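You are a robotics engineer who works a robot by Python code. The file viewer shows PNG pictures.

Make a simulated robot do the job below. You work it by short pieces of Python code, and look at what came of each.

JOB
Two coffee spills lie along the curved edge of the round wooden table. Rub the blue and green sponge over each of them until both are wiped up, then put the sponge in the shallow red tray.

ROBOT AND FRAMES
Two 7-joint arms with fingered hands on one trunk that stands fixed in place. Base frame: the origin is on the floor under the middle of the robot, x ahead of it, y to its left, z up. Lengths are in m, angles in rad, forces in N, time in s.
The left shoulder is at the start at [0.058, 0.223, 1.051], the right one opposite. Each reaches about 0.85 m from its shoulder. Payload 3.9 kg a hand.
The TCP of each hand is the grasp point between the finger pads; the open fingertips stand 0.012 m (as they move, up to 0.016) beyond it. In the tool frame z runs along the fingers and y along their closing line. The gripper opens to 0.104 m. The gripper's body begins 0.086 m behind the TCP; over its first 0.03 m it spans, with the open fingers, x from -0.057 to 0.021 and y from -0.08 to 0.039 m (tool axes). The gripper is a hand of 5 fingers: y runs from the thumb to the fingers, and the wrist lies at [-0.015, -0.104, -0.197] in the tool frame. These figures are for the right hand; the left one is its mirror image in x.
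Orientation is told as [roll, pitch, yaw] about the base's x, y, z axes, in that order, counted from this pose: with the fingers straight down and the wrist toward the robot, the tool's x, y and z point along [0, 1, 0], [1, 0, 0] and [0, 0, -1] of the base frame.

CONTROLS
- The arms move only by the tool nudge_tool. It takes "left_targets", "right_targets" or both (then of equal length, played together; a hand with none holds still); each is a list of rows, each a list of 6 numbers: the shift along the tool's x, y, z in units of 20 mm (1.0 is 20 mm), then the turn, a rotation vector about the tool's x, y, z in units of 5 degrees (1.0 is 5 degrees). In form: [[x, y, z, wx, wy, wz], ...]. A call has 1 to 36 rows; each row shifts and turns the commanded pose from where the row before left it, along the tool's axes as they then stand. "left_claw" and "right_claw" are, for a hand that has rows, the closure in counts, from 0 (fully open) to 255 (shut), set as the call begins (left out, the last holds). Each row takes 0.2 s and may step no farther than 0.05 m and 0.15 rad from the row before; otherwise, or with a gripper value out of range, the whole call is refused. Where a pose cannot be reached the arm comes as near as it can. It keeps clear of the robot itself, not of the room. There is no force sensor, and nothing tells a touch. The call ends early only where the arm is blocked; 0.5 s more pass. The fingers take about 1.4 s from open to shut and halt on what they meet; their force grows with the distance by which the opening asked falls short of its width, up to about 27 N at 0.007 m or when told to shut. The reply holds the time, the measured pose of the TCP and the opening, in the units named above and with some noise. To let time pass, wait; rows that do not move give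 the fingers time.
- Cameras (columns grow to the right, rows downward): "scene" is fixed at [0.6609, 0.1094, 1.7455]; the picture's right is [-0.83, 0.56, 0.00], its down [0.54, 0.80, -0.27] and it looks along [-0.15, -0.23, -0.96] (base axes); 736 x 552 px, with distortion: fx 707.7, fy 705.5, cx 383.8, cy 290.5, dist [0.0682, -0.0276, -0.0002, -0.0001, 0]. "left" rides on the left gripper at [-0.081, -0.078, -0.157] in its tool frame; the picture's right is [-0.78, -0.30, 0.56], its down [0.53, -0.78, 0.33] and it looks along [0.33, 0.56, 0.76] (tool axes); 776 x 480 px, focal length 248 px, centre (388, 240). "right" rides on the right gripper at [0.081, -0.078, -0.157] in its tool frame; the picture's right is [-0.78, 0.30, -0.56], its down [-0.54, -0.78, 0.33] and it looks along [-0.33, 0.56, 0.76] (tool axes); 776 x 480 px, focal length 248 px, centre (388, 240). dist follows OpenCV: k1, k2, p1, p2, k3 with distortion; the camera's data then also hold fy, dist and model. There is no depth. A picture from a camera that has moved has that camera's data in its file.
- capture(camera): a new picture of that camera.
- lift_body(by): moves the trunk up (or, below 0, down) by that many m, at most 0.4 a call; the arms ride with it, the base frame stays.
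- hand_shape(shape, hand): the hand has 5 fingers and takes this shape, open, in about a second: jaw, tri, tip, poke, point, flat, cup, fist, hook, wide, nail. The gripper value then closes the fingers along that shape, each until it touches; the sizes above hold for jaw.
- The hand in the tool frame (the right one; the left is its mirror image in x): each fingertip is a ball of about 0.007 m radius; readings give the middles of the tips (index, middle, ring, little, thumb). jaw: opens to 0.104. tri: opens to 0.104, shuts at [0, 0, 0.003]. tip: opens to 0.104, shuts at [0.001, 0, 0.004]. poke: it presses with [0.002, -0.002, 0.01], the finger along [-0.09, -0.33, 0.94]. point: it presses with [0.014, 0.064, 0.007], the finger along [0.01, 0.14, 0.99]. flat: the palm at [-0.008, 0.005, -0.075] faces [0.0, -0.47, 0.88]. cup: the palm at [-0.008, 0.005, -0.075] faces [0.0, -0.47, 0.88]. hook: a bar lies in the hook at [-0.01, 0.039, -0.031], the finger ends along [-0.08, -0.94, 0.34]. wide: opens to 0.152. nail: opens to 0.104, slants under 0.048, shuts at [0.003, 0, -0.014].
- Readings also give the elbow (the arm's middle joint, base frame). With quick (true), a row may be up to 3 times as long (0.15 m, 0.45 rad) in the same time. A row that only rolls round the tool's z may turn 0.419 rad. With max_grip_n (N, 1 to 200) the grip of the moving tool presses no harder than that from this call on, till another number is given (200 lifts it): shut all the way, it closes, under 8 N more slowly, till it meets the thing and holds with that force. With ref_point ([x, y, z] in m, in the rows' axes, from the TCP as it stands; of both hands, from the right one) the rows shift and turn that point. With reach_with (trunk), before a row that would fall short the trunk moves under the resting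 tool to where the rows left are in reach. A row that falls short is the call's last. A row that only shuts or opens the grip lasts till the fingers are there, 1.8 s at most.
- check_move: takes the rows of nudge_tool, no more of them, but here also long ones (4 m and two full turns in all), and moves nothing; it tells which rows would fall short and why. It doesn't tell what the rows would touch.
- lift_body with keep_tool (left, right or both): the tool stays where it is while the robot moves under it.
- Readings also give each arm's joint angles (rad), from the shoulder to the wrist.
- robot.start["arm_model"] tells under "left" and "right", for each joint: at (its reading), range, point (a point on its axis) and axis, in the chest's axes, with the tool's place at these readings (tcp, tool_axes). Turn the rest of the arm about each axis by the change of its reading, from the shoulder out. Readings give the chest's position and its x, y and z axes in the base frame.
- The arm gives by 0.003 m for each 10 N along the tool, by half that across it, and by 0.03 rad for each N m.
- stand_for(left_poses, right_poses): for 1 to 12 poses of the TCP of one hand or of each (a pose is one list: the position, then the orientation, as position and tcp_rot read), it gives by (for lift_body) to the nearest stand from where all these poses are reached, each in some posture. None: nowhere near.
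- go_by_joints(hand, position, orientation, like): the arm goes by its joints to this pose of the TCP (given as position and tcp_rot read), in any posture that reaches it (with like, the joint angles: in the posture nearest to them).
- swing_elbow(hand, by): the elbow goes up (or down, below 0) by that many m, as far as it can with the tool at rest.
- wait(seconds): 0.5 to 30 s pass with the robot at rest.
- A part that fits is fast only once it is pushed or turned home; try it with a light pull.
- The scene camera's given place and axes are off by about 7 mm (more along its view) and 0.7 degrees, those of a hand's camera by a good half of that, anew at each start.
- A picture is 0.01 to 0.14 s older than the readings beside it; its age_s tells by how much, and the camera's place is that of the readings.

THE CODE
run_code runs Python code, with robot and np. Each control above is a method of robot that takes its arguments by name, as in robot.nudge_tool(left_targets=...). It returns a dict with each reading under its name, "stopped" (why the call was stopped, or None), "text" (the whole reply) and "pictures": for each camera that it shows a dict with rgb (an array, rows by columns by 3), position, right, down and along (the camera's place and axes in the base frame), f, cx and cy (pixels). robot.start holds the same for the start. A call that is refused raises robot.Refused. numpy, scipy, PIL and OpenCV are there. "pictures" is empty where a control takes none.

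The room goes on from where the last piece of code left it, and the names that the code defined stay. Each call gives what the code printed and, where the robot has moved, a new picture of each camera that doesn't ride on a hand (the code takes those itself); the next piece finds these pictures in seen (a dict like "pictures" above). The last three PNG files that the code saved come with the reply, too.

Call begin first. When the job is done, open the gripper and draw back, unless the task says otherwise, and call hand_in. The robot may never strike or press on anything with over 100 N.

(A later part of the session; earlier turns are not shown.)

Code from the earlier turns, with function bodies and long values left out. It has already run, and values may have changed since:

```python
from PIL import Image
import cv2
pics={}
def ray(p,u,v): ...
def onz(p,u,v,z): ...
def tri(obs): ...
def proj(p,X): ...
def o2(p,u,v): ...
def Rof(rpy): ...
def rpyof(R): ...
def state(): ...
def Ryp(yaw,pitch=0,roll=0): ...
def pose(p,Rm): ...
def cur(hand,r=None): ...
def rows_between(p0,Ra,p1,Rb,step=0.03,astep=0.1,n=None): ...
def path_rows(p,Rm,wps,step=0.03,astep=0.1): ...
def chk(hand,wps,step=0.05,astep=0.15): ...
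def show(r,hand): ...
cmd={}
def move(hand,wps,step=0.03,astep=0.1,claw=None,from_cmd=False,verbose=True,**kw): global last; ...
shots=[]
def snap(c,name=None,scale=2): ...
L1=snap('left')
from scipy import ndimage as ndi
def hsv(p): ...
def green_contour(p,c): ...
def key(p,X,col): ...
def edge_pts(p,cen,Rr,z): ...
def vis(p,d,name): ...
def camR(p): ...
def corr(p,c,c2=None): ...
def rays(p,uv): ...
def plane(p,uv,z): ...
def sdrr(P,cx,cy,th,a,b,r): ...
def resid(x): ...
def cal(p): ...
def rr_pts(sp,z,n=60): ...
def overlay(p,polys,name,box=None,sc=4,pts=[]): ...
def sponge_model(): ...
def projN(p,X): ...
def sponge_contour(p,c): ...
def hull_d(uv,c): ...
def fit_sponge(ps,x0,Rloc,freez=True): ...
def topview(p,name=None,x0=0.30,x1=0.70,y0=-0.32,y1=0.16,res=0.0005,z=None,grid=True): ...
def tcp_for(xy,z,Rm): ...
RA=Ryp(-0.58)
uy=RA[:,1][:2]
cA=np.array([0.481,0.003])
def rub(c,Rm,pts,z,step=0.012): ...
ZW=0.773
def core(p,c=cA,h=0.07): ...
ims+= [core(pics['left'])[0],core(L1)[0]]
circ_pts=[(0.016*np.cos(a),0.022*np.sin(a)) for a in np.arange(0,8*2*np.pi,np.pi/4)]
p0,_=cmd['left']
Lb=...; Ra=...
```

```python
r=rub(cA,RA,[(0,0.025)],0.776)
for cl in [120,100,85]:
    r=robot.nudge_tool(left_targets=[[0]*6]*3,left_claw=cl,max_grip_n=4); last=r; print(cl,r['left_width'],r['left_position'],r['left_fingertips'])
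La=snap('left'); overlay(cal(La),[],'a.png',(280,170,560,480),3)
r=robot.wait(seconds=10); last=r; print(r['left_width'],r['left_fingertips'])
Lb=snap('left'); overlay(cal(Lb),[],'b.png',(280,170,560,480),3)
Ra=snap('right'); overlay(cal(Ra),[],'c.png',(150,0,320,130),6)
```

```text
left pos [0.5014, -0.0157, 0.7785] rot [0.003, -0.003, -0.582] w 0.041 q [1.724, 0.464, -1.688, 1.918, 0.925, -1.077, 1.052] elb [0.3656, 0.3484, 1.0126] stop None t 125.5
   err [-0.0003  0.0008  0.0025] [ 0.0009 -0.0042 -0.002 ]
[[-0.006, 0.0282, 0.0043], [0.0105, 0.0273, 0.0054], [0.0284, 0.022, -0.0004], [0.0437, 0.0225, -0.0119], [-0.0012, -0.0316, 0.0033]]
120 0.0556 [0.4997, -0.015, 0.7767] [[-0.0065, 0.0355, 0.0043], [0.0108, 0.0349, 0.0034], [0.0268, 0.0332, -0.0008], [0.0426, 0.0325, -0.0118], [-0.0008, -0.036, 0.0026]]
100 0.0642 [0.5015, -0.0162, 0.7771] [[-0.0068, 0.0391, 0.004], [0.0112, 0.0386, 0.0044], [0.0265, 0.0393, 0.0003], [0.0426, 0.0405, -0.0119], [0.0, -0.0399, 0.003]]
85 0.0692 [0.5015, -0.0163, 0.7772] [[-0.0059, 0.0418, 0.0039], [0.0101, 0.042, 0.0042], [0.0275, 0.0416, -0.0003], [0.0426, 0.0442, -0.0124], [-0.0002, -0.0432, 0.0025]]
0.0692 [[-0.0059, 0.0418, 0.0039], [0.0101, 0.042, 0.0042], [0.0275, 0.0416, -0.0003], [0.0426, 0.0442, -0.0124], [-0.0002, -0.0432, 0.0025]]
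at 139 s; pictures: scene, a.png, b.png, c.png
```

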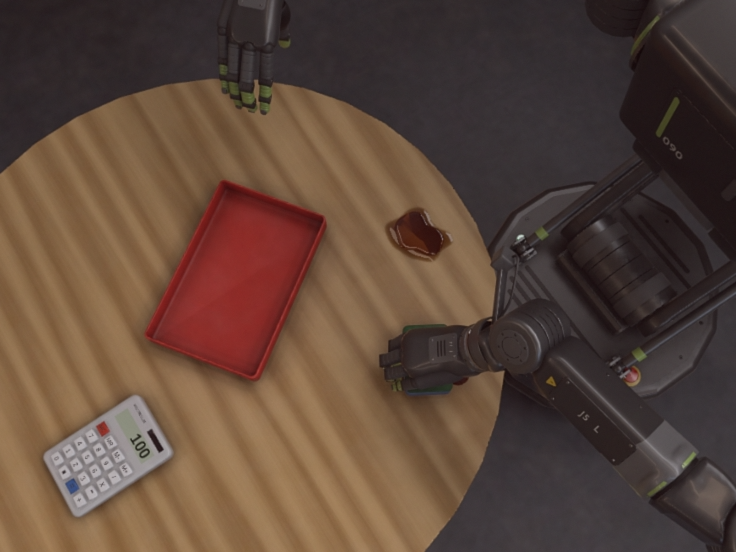

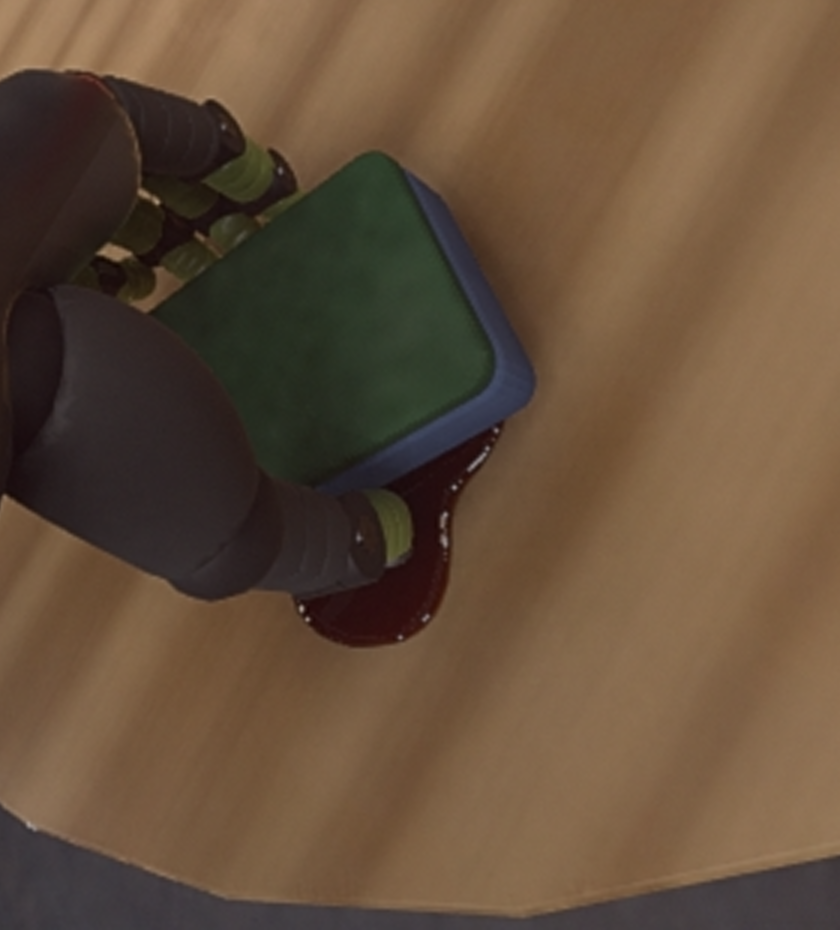

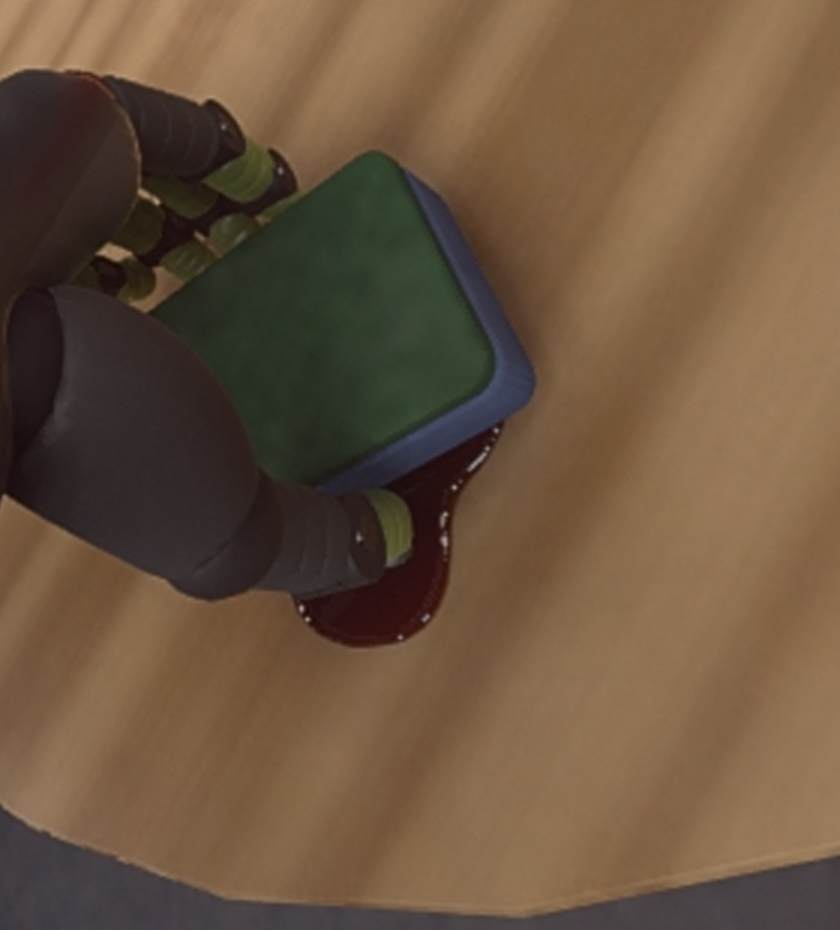

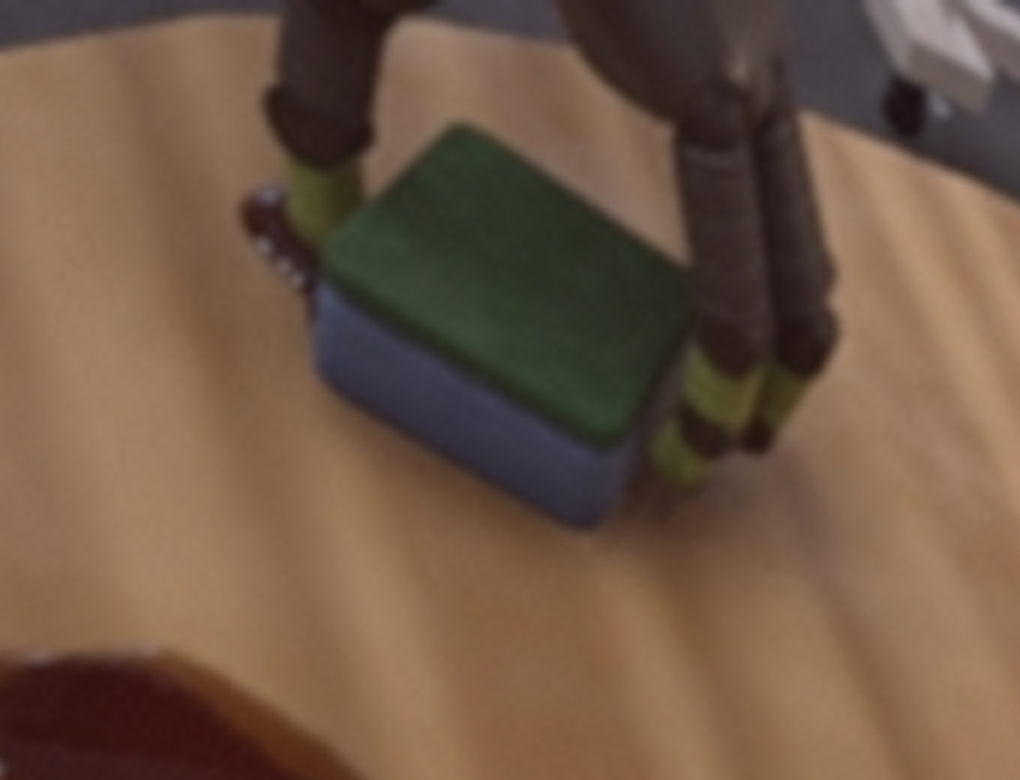

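```python
p0,_=cmd['left']
r=robot.nudge_tool(left_targets=[[0]*6],left_claw=60); last=r
r=move('left',[([p0[0],p0[1],0.82],RA)],step=0.01,from_cmd=True)
Lc=snap('left'); 
r=robot.nudge_tool(left_targets=[[0]*6]*3,left_claw=200,max_grip_n=18); last=r; print(r['left_width'],r['left_fingertips'])
xs,P,e=fit_sponge([cal(Lc)],np.array([0.502,-0.011,0.7785,0.99]),np.eye(3)); print(xs,e)
for z in [0.808,0.802,0.798,0.794,0.790,0.786,0.782]:
    r=move('left',[([p0[0],p0[1],z],RA)],step=0.01,from_cmd=True,verbose=False)
    print(round(z,4),round((r['left_position'][2]-z)*1000,1),r['left_position'],r['left_tcp_rot'],r['left_width'],[t[2] for t in r['left_fingertips']],r['chest position'])
    if r['left_position'][2]-z>0.0055: break
Lb=snap('left'); overlay(cal(Lb),[],'b.png',(280,170,560,480),3)
Ra=snap('right'); overlay(cal(Ra),[],'c.png',(150,0,320,130),6)
```

```text
left pos [0.5012, -0.0156, 0.8213] rot [0.003, -0.001, -0.582] w 0.0794 q [1.792, 0.473, -1.627, 1.937, 1.031, -1.134, 1.018] elb [0.3682, 0.3522, 1.0325] stop None t 141.4
   err [-0.0005  0.0009  0.0013] [ 0.002  -0.0025 -0.002 ]
0.0224 [[-0.0059, 0.0178, 0.0039], [0.0119, 0.0181, 0.0041], [0.0274, 0.019, -0.0001], [0.0415, 0.0211, -0.0117], [-0.0009, -0.0196, 0.0025]]
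[ 0.5062 -0.0126  0.774   1.0192] 0.29262420831986447
0.808 1.4 [0.5024, -0.0154, 0.8094] [0.003, -0.001, -0.582] 0.023 [0.0039, 0.0041, -0.0001, -0.0117, 0.0025] [0.0287, -0.0022, 1.0341]
0.802 1.8 [0.5006, -0.0144, 0.8038] [0.003, -0.001, -0.582] 0.023 [0.0039, 0.0041, -0.0001, -0.0117, 0.0025] [0.0288, -0.0022, 1.0341]
0.798 3.2 [0.5024, -0.0154, 0.8012] [0.003, -0.003, -0.582] 0.0232 [0.0039, 0.0041, -0.0001, -0.0117, 0.0025] [0.0284, -0.0022, 1.0342]
0.794 5.0 [0.5017, -0.0152, 0.799] [0.004, -0.006, -0.584] 0.0238 [0.0039, 0.0041, -0.0001, -0.0117, 0.0025] [0.0282, -0.0022, 1.0342]
0.79 6.2 [0.5001, -0.0164, 0.7962] [0.004, -0.007, -0.584] 0.0202 [0.0039, 0.0041, -0.0001, -0.0117, 0.0042] [0.029, -0.0017, 1.0354]
at 147 s; pictures: scene, b.png, c.png
```

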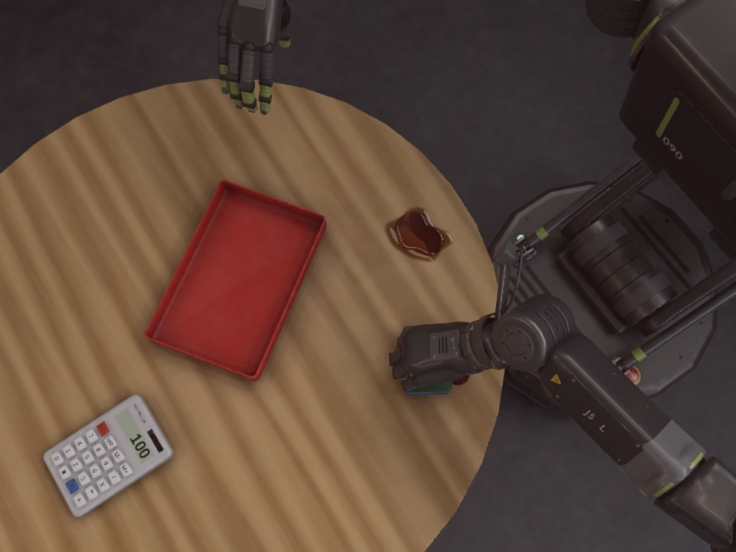

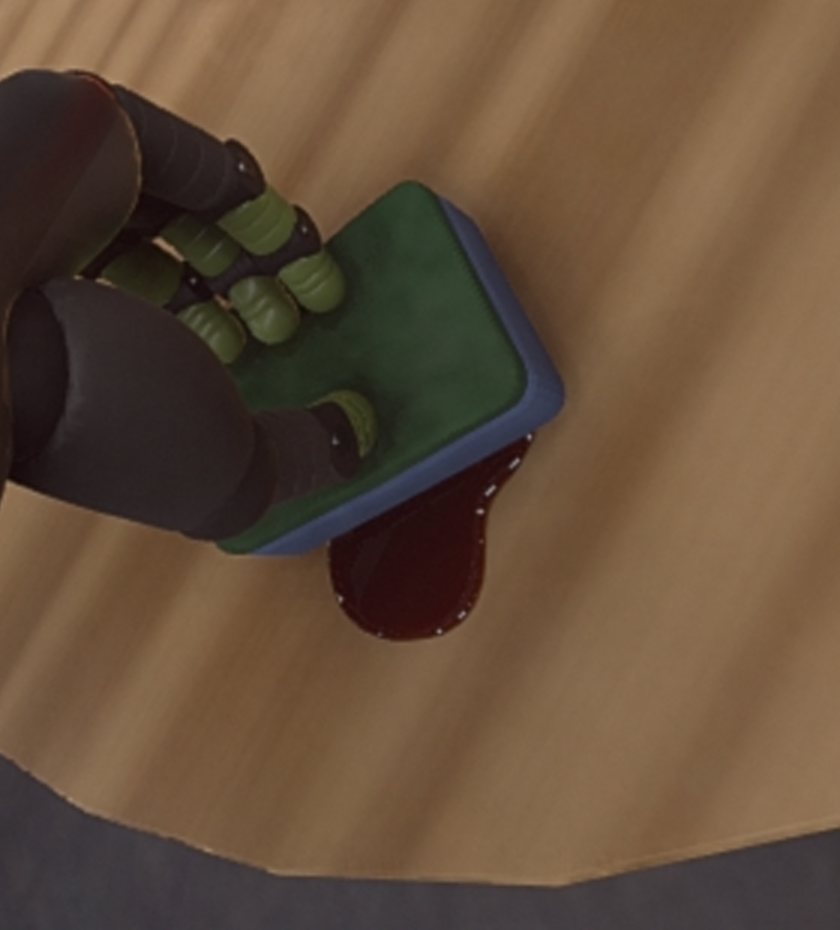

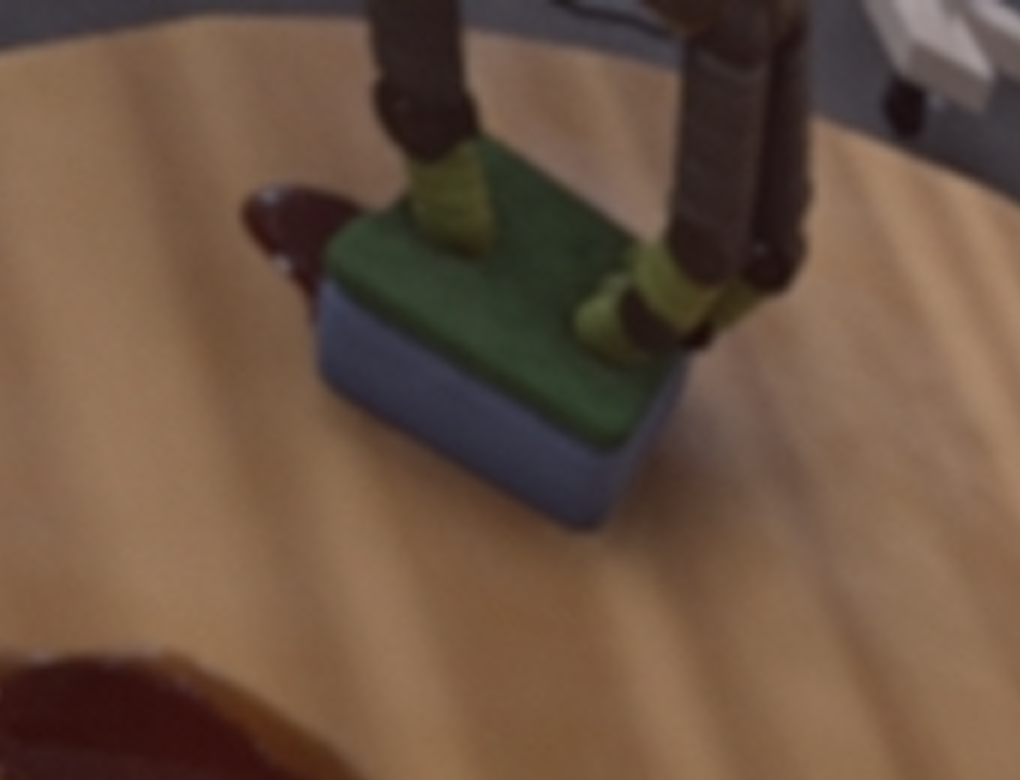

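```python
ZP=0.790
r=rub(cA,RA,[(0,-0.005)],ZP,step=0.006)
La=snap('left'); overlay(cal(La),[],'a.png',(280,170,560,480),3)
r=rub(cA,RA,[(0,0.075)],ZP,step=0.008)
Lb=snap('left'); overlay(cal(Lb),[],'b.png',(280,170,560,480),3); print(core(Lb)[1:])
Ra=snap('right'); overlay(cal(Ra),[],'c.png',(150,0,320,130),6)
```

```text
left pos [0.4783, -0.0014, 0.7966] rot [0.004, -0.014, -0.585] w 0.0194 q [1.752, 0.531, -1.663, 2.044, 0.929, -1.127, 1.089] elb [0.3593, 0.3741, 1.0193] stop None t 148.2
   err [ 0.0017 -0.0013  0.0066] [-0.0044 -0.0139 -0.005 ]
[[-0.0063, 0.017, 0.0035], [0.0107, 0.0163, 0.0024], [0.0286, 0.0146, 0.0004], [0.0421, 0.0132, -0.0122], [-0.0015, -0.0126, 0.001]]
left pos [0.5418, -0.0421, 0.7928] rot [0.005, 0.002, -0.584] w 0.0174 q [1.752, 0.358, -1.653, 1.717, 1.03, -1.054, 0.935] elb [0.3805, 0.3175, 1.0182] stop None t 150.8
   err [-0.0017  0.0018  0.0028] [ 0.0053 -0.0011 -0.004 ]
[[-0.006, 0.0133, 0.0035], [0.0105, 0.0121, 0.0029], [0.027, 0.01, 0.0002], [0.0421, 0.0121, -0.0122], [0.001, -0.0211, 0.0031]]
(np.float64(34.4448), array([47., 15., 15.]))
at 151 s; pictures: scene, a.png, b.png, c.png
```

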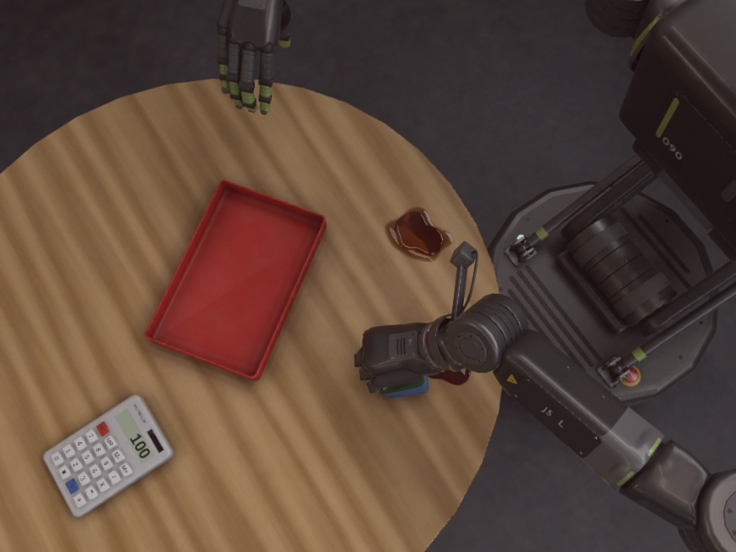

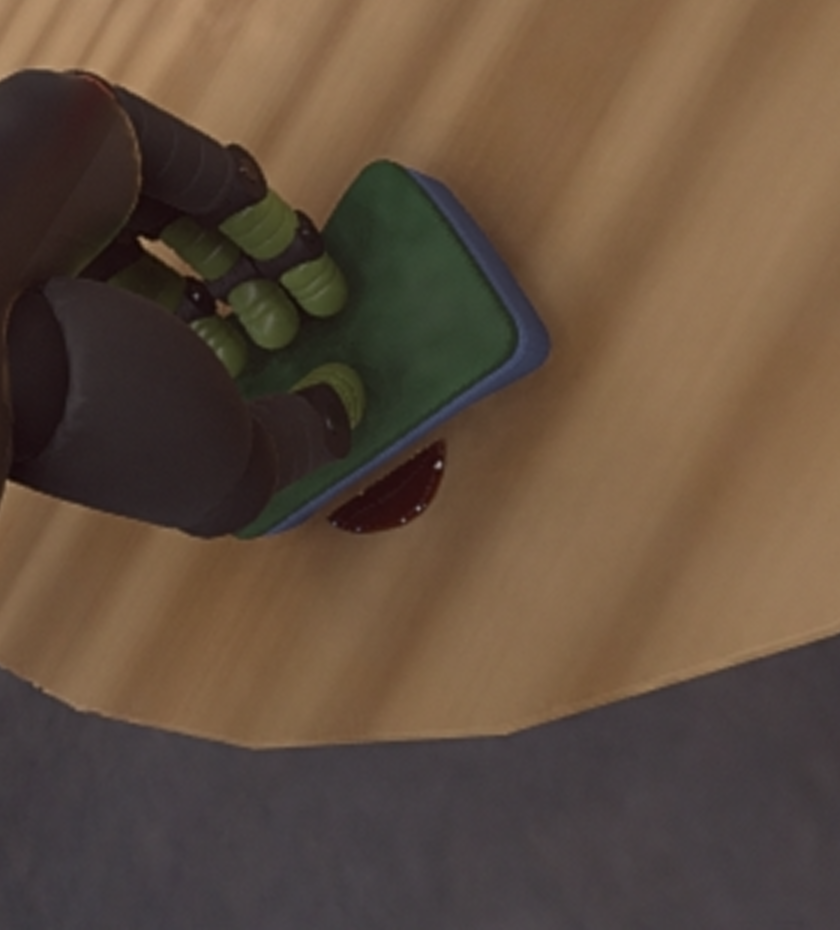

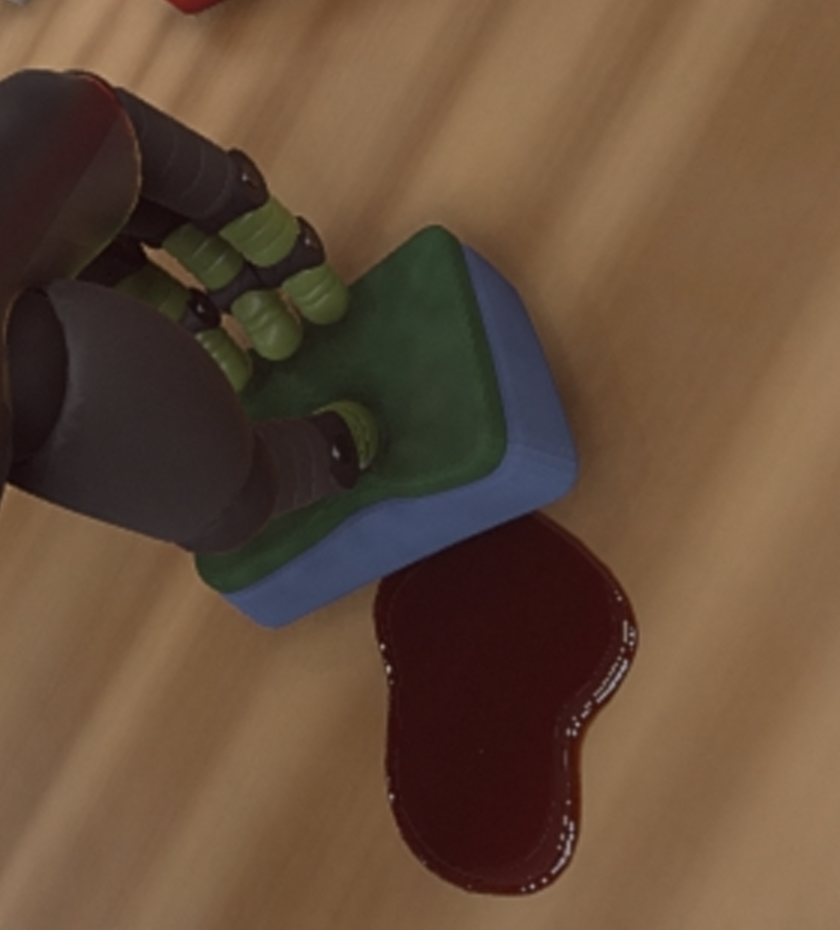

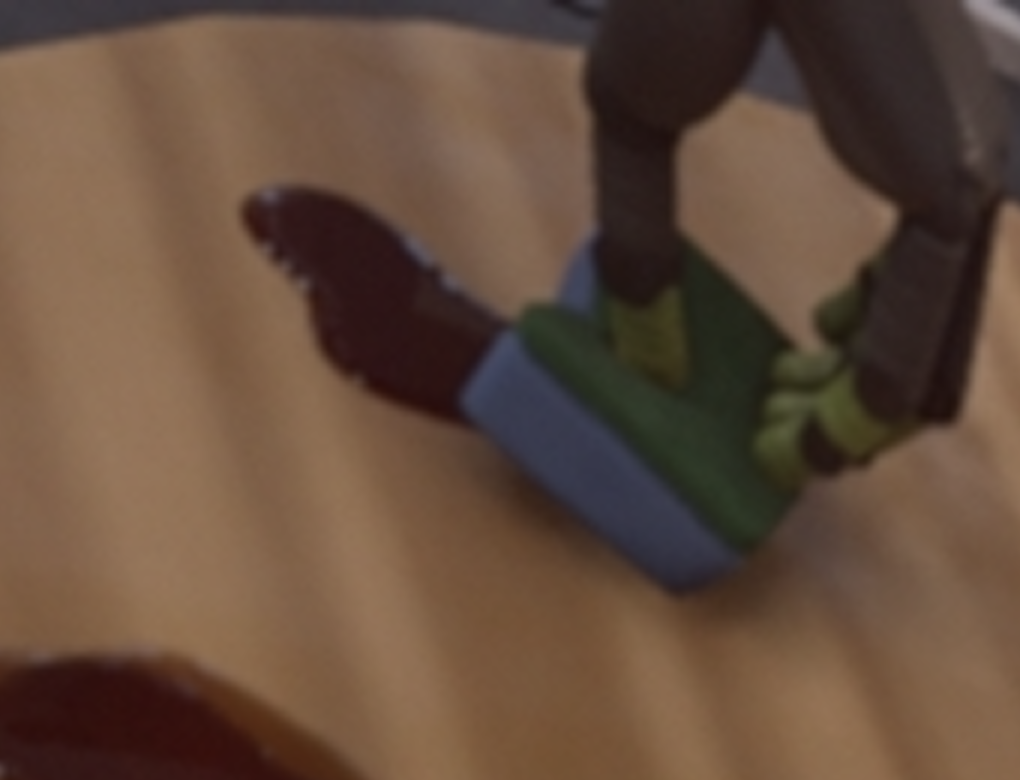

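```python
overlay(cal(La),[],'a.png',(360,270,480,370),10)
overlay(cal(Lb),[],'b.png',(380,310,510,480),7)
```

```text
at 151 s; pictures: a.png, b.png
```

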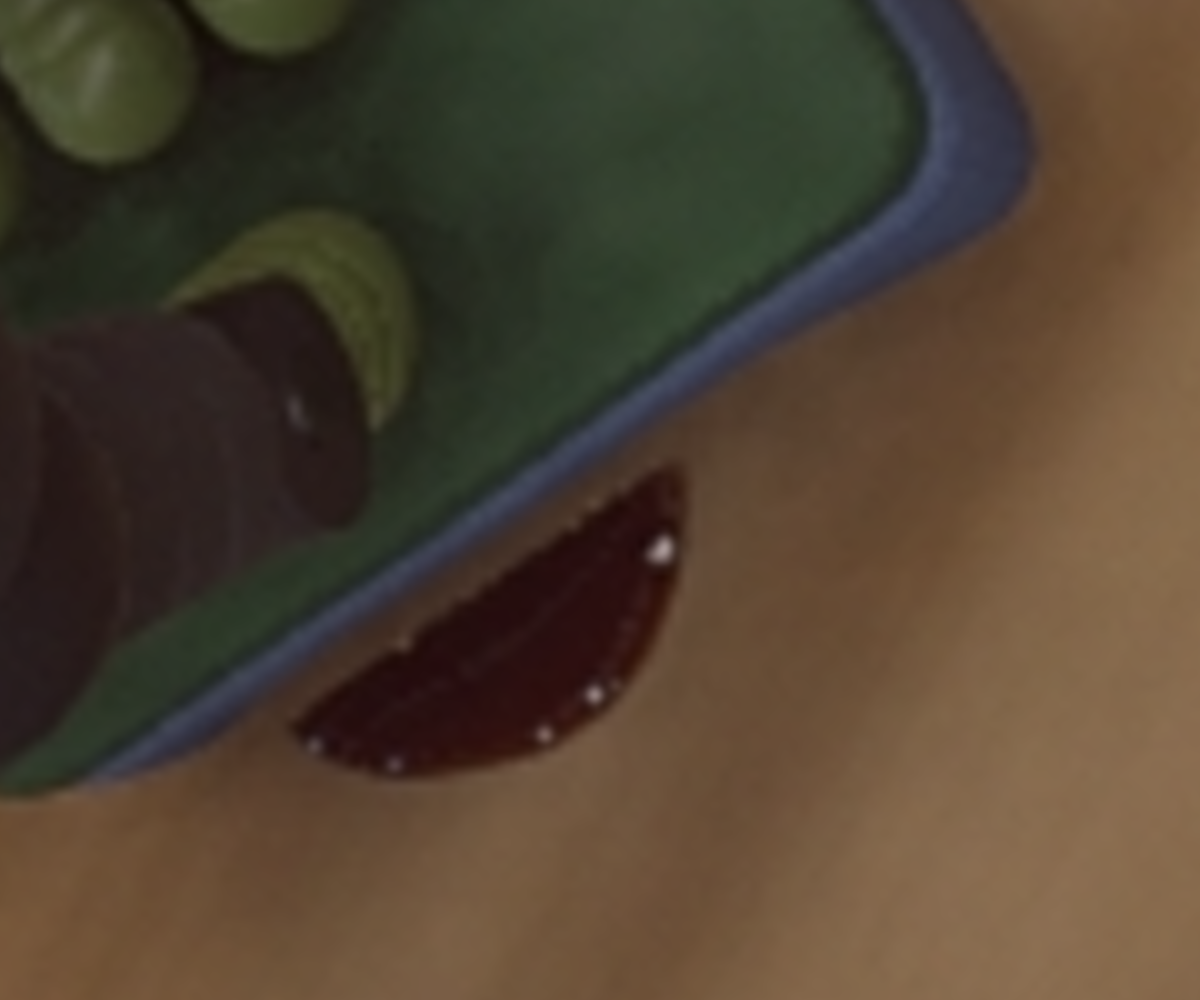

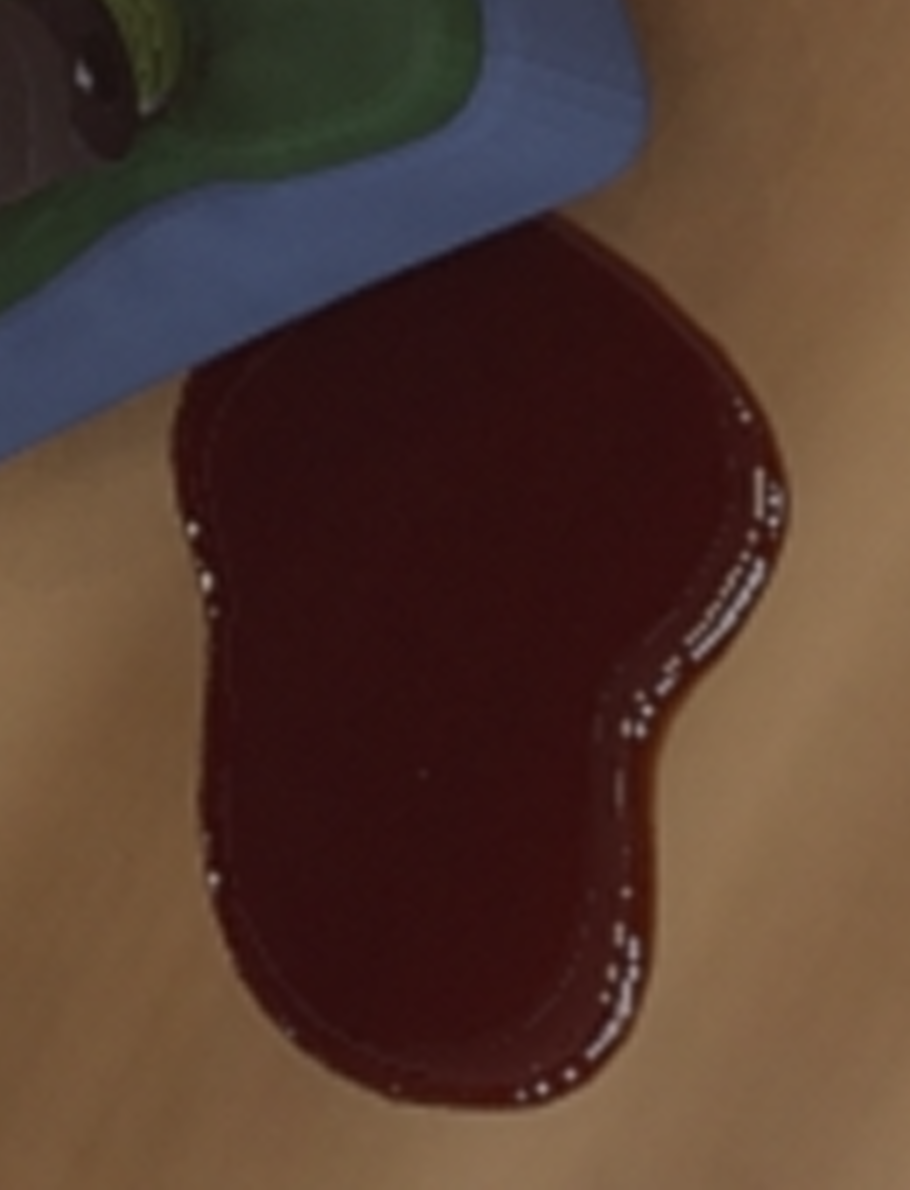

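```python
p0,_=cmd['left']
r=move('left',[([p0[0]-0.008*uy[0],p0[1]-0.008*uy[1],0.797],RA)],step=0.003,from_cmd=True)
r=robot.nudge_tool(left_targets=[[0]*6]*2,left_claw=170); last=r
r=move('left',[([p0[0]-0.008*uy[0],p0[1]-0.008*uy[1],0.825],RA)],step=0.005,from_cmd=True)
Lc=snap('left'); Rc=snap('right'); print(r['left_width'],r['left_fingertips'])
xs,P,e=fit_sponge([cal(Lc),cal(Rc)],np.array([0.535,-0.035,0.7785,0.99]),np.eye(3)); print(xs,e)
overlay(cal(Lc),[P[:20],P[20:]],'b.png',(280,170,560,480),3); print(core(Lc)[1:])
overlay(cal(Rc),[P[:20],P[20:]],'c.png',(150,0,320,130),6)
```

```text
left pos [0.5368, -0.0385, 0.8006] rot [0.004, -0.001, -0.582] w 0.0175 q [1.766, 0.377, -1.662, 1.754, 1.031, -1.058, 0.956] elb [0.3781, 0.3227, 1.0277] stop None t 152.0
   err [-0.      0.001   0.0036] [ 0.0028 -0.003  -0.002 ]
left pos [0.535, -0.039, 0.8275] rot [0.004, -0.001, -0.582] w 0.0322 q [1.806, 0.379, -1.627, 1.763, 1.086, -1.094, 0.935] elb [0.3758, 0.3271, 1.0407] stop None t 155.2
   err [-0.0018  0.0005  0.0025] [ 0.0028 -0.003  -0.002 ]
0.0322 [[-0.0057, 0.0241, 0.0039], [0.0109, 0.0236, 0.0042], [0.0261, 0.0248, -0.0006], [0.0417, 0.0269, -0.0125], [-0.0009, -0.0241, 0.0032]]
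[ 0.5325 -0.0306  0.7766  0.9669] 0.9561500443644491
(np.float64(33.254400000000004), array([53., 18., 18.]))
at 155 s; pictures: scene, b.png, c.png
```

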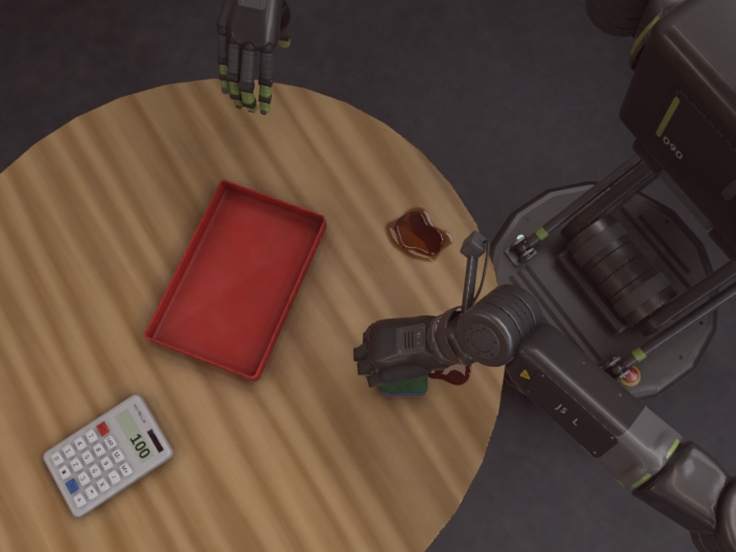

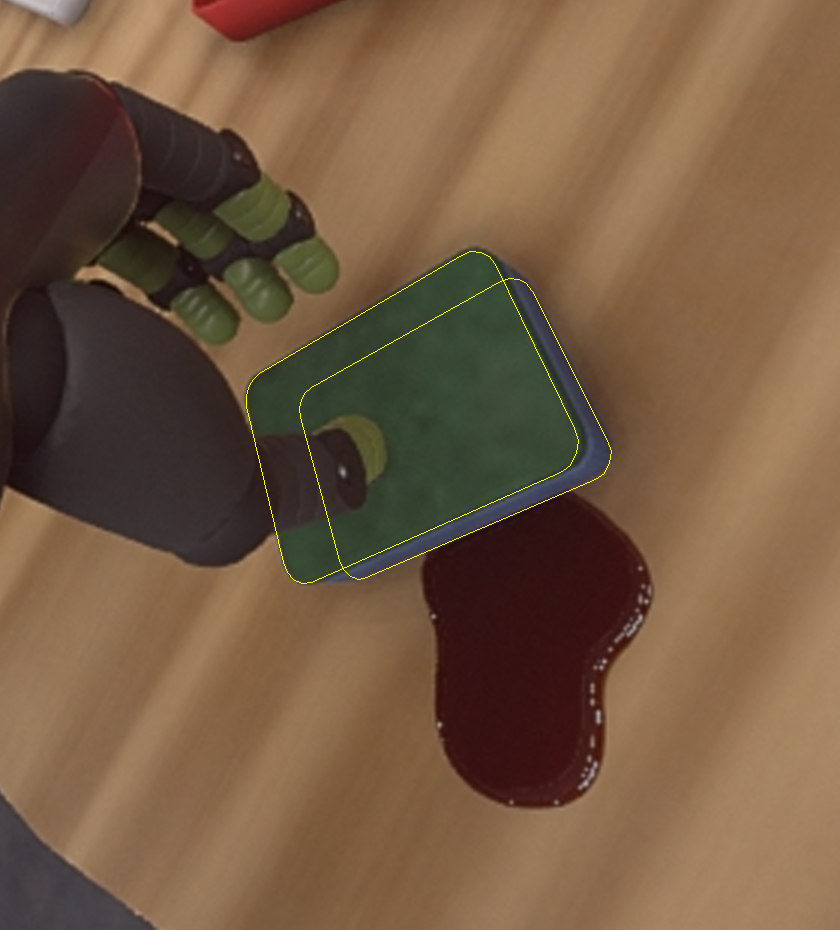

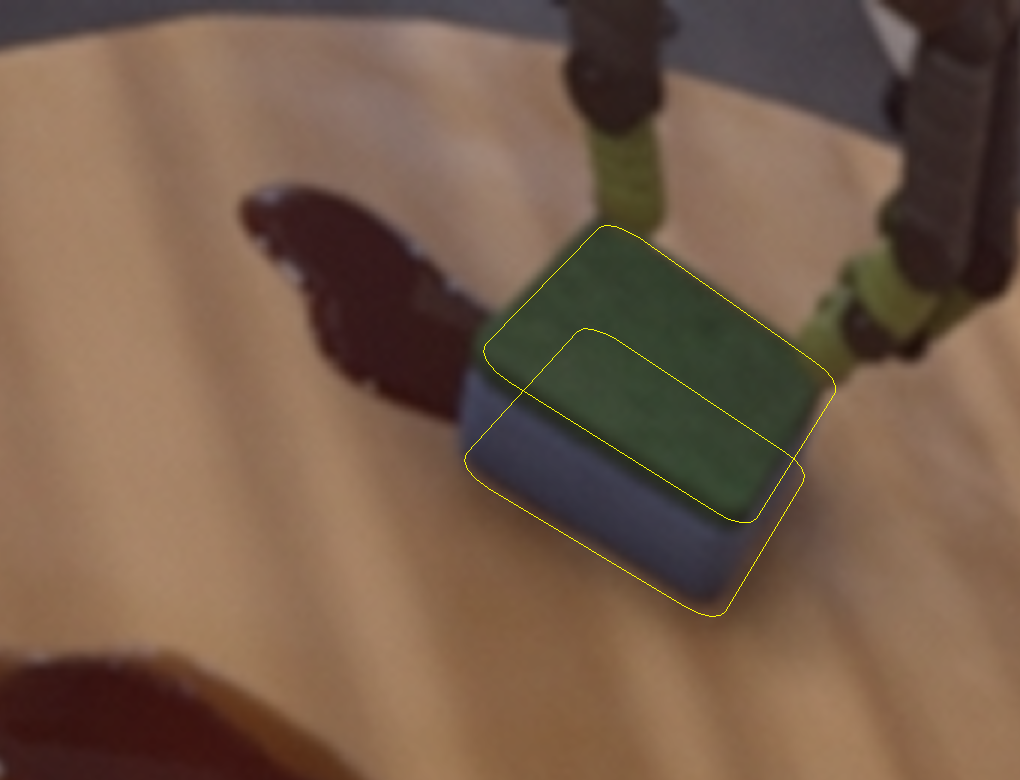

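```python
OFF=np.array([0.007,0.0,0])
RA=Ryp(0.975-np.pi/2); uy=RA[:,1][:2]; ux=RA[:,0][:2]
cs=np.array([0.5318,-0.0295])
r=move('left',[(tcp_for(cs,0.812,RA),RA)],step=0.008)
r=move('left',[(tcp_for(cs,0.79,RA),RA)],step=0.004,from_cmd=True)
ims=[]
for k in range(1,9):
    r=move('left',[(tcp_for(cs-0.01*k*uy,0.79,RA),RA)],step=0.005,from_cmd=True,verbose=False)
    print(k,r['left_position'],r['left_width'])
    p=snap('left'); ims.append(cv2.resize(p['rgb'][230:480,330:530],None,fx=2,fy=2,interpolation=cv2.INTER_CUBIC))
Image.fromarray(np.vstack([np.hstack(ims[:4]),np.hstack(ims[4:])])).save('a.png')
Ra=snap('right'); overlay(cal(Ra),[],'c.png',(150,0,320,130),6)
```

```text
left pos [0.53, -0.0357, 0.81] rot [0.002, -0.003, -0.592] w 0.0322 q [1.777, 0.396, -1.641, 1.791, 1.045, -1.08, 0.951] elb [0.3745, 0.3314, 1.0282] stop None t 156.2
   err [ 0.0021 -0.0004 -0.002 ] [-0.     -0.0036  0.0038]
left pos [0.5294, -0.0356, 0.7949] rot [0.005, -0.008, -0.592] w 0.0343 q [1.74, 0.394, -1.655, 1.785, 0.997, -1.059, 0.962] elb [0.3752, 0.3282, 1.0159] stop None t 157.6
   err [ 0.0015 -0.0003  0.0049] [-0.0003 -0.0094  0.0038]
1 [0.5231, -0.031, 0.7929] 0.0348
2 [0.5161, -0.0251, 0.794] 0.0364
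3 [0.5065, -0.0204, 0.7932] 0.0339
4 [0.4986, -0.014, 0.7928] 0.0345
5 [0.4902, -0.0086, 0.7936] 0.0359
6 [0.4814, -0.0028, 0.7939] 0.0356
7 [0.4736, 0.0027, 0.7938] 0.0335
8 [0.4663, 0.0078, 0.7938] 0.0336
at 165 s; pictures: scene, a.png, c.png
```

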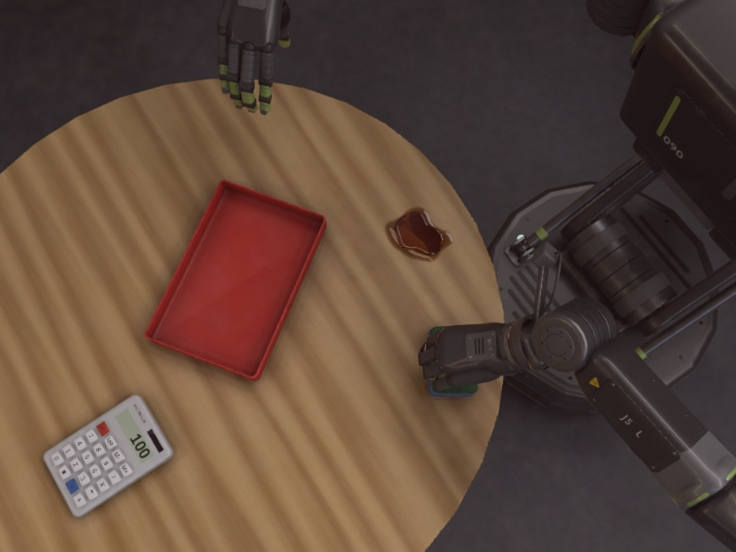

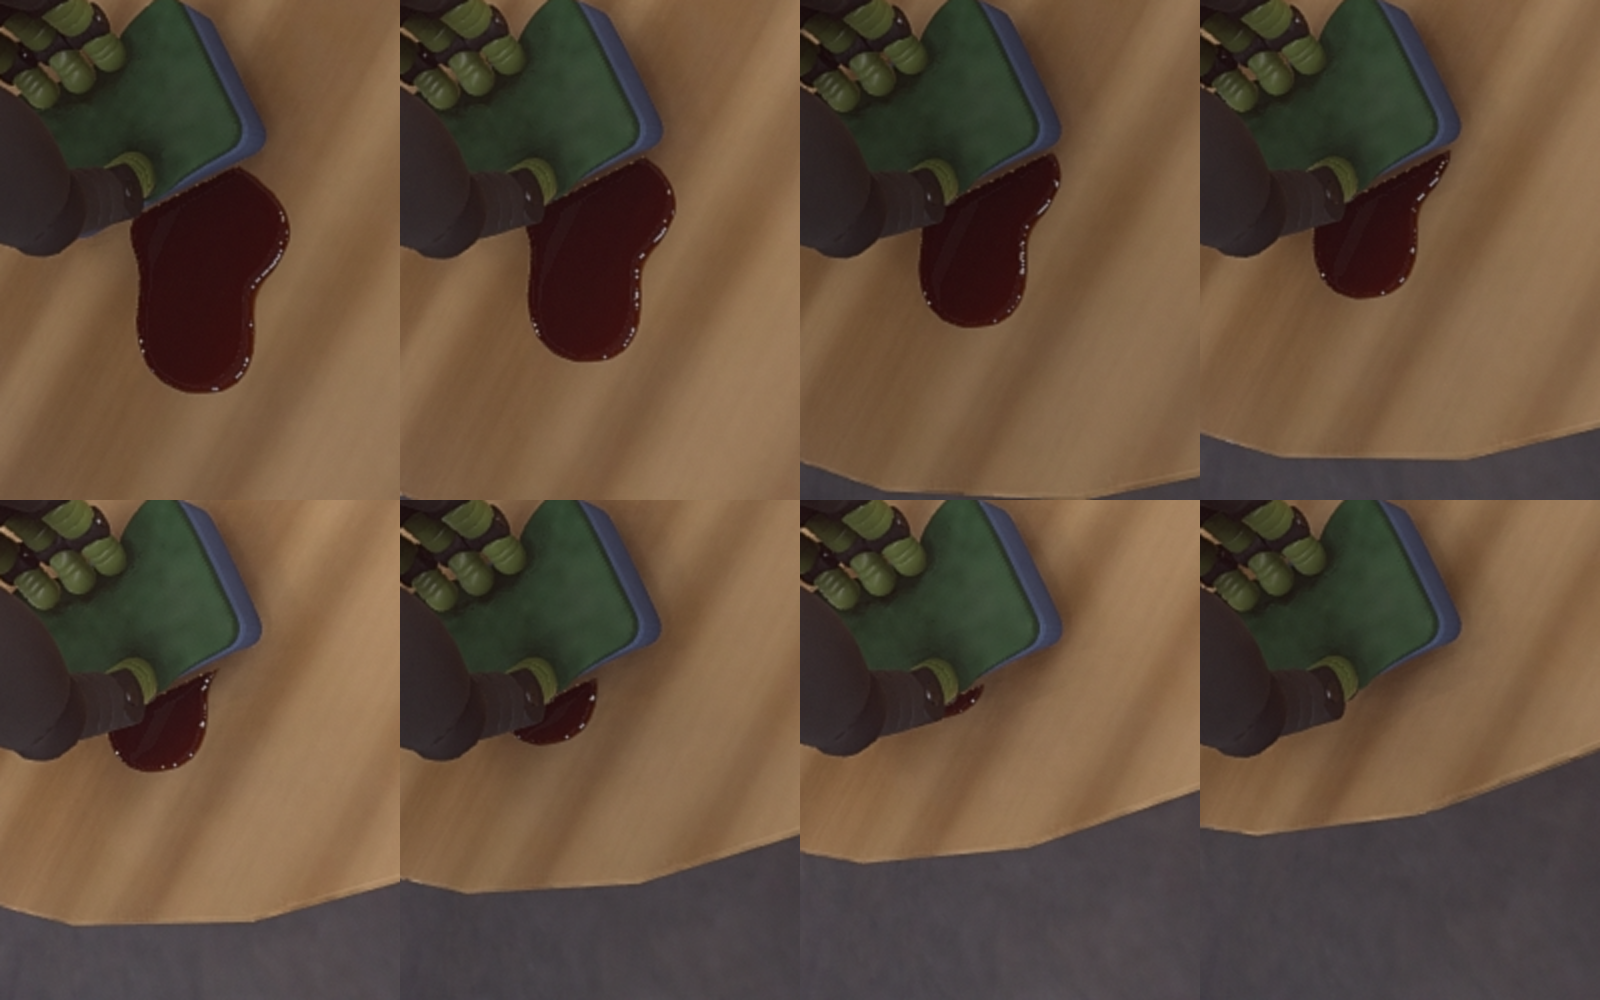

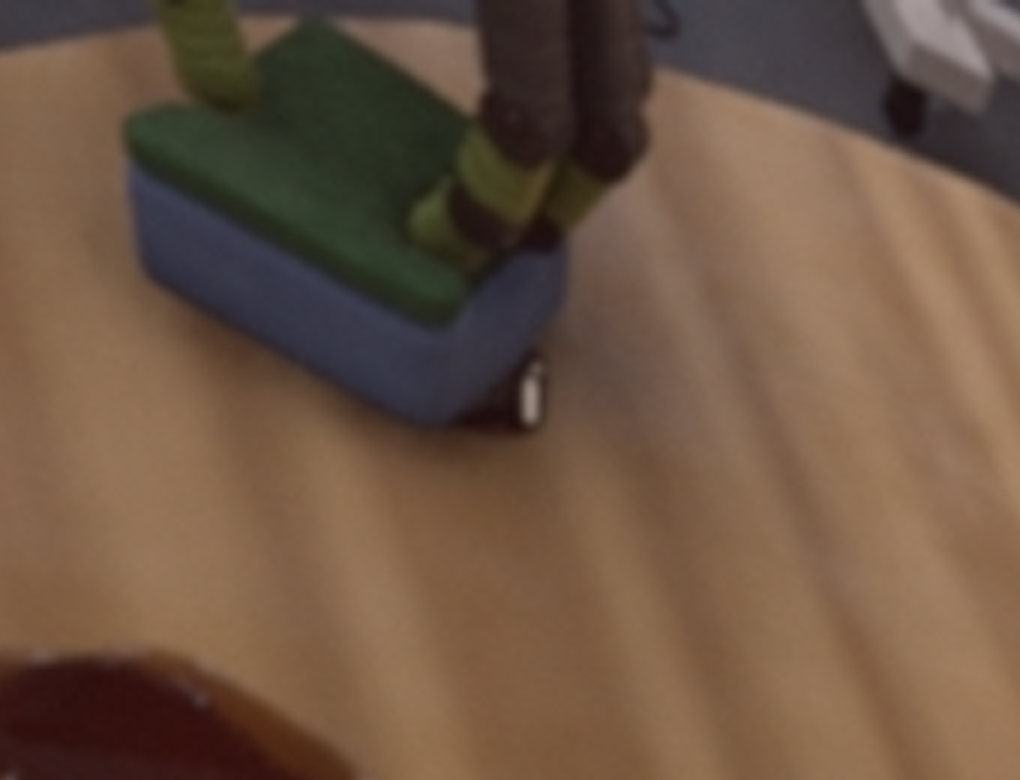

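```python
ZP=0.79
pts=[(0,0)]+[(0.025*s,0) for s in [1,-1]*4]+[(0,0)]+[(0,0.025*s) for s in [1,-1]*3]+[(0,0)]
r=rub(cA,RA,pts,ZP,step=0.0125)
La=snap('left'); overlay(cal(La),[],'a.png',(280,170,560,480),3)
r=rub(cA,RA,[(0,0.08)],ZP,step=0.01)
Lb=snap('left'); overlay(cal(Lb),[],'b.png',(280,170,560,480),3); print(core(Lb)[1:])
Ra=snap('right'); overlay(cal(Ra),[],'c.png',(150,0,320,130),6)
```

```text
left pos [0.478, -0.003, 0.7924] rot [-0.001, -0.001, -0.594] w 0.0357 q [1.754, 0.522, -1.682, 2.026, 0.944, -1.107, 1.08] elb [0.359, 0.3697, 1.0197] stop None t 177.3
   err [ 0.0009 -0.0002  0.0024] [-0.0014 -0.0003  0.0018]
[[-0.0061, 0.022, 0.0025], [0.011, 0.0234, 0.0039], [0.0277, 0.023, 0.0005], [0.0417, 0.0269, -0.0125], [0.0, -0.0286, 0.0033]]
left pos [0.543, -0.0463, 0.7917] rot [-0.001, 0.002, -0.594] w 0.0342 q [1.758, 0.346, -1.67, 1.698, 1.044, -1.03, 0.93] elb [0.3824, 0.3133, 1.0199] stop None t 179.4
   err [-0.0003  0.0014  0.0017] [0.0003 0.0022 0.0018]
[[-0.0056, 0.0229, 0.0043], [0.0113, 0.025, 0.004], [0.0277, 0.0246, 0.0005], [0.0417, 0.0269, -0.0125], [-0.0004, -0.0248, 0.0032]]
(np.float64(36.6512), array([50., 16., 16.]))
at 179 s; pictures: scene, a.png, b.png, c.png
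```

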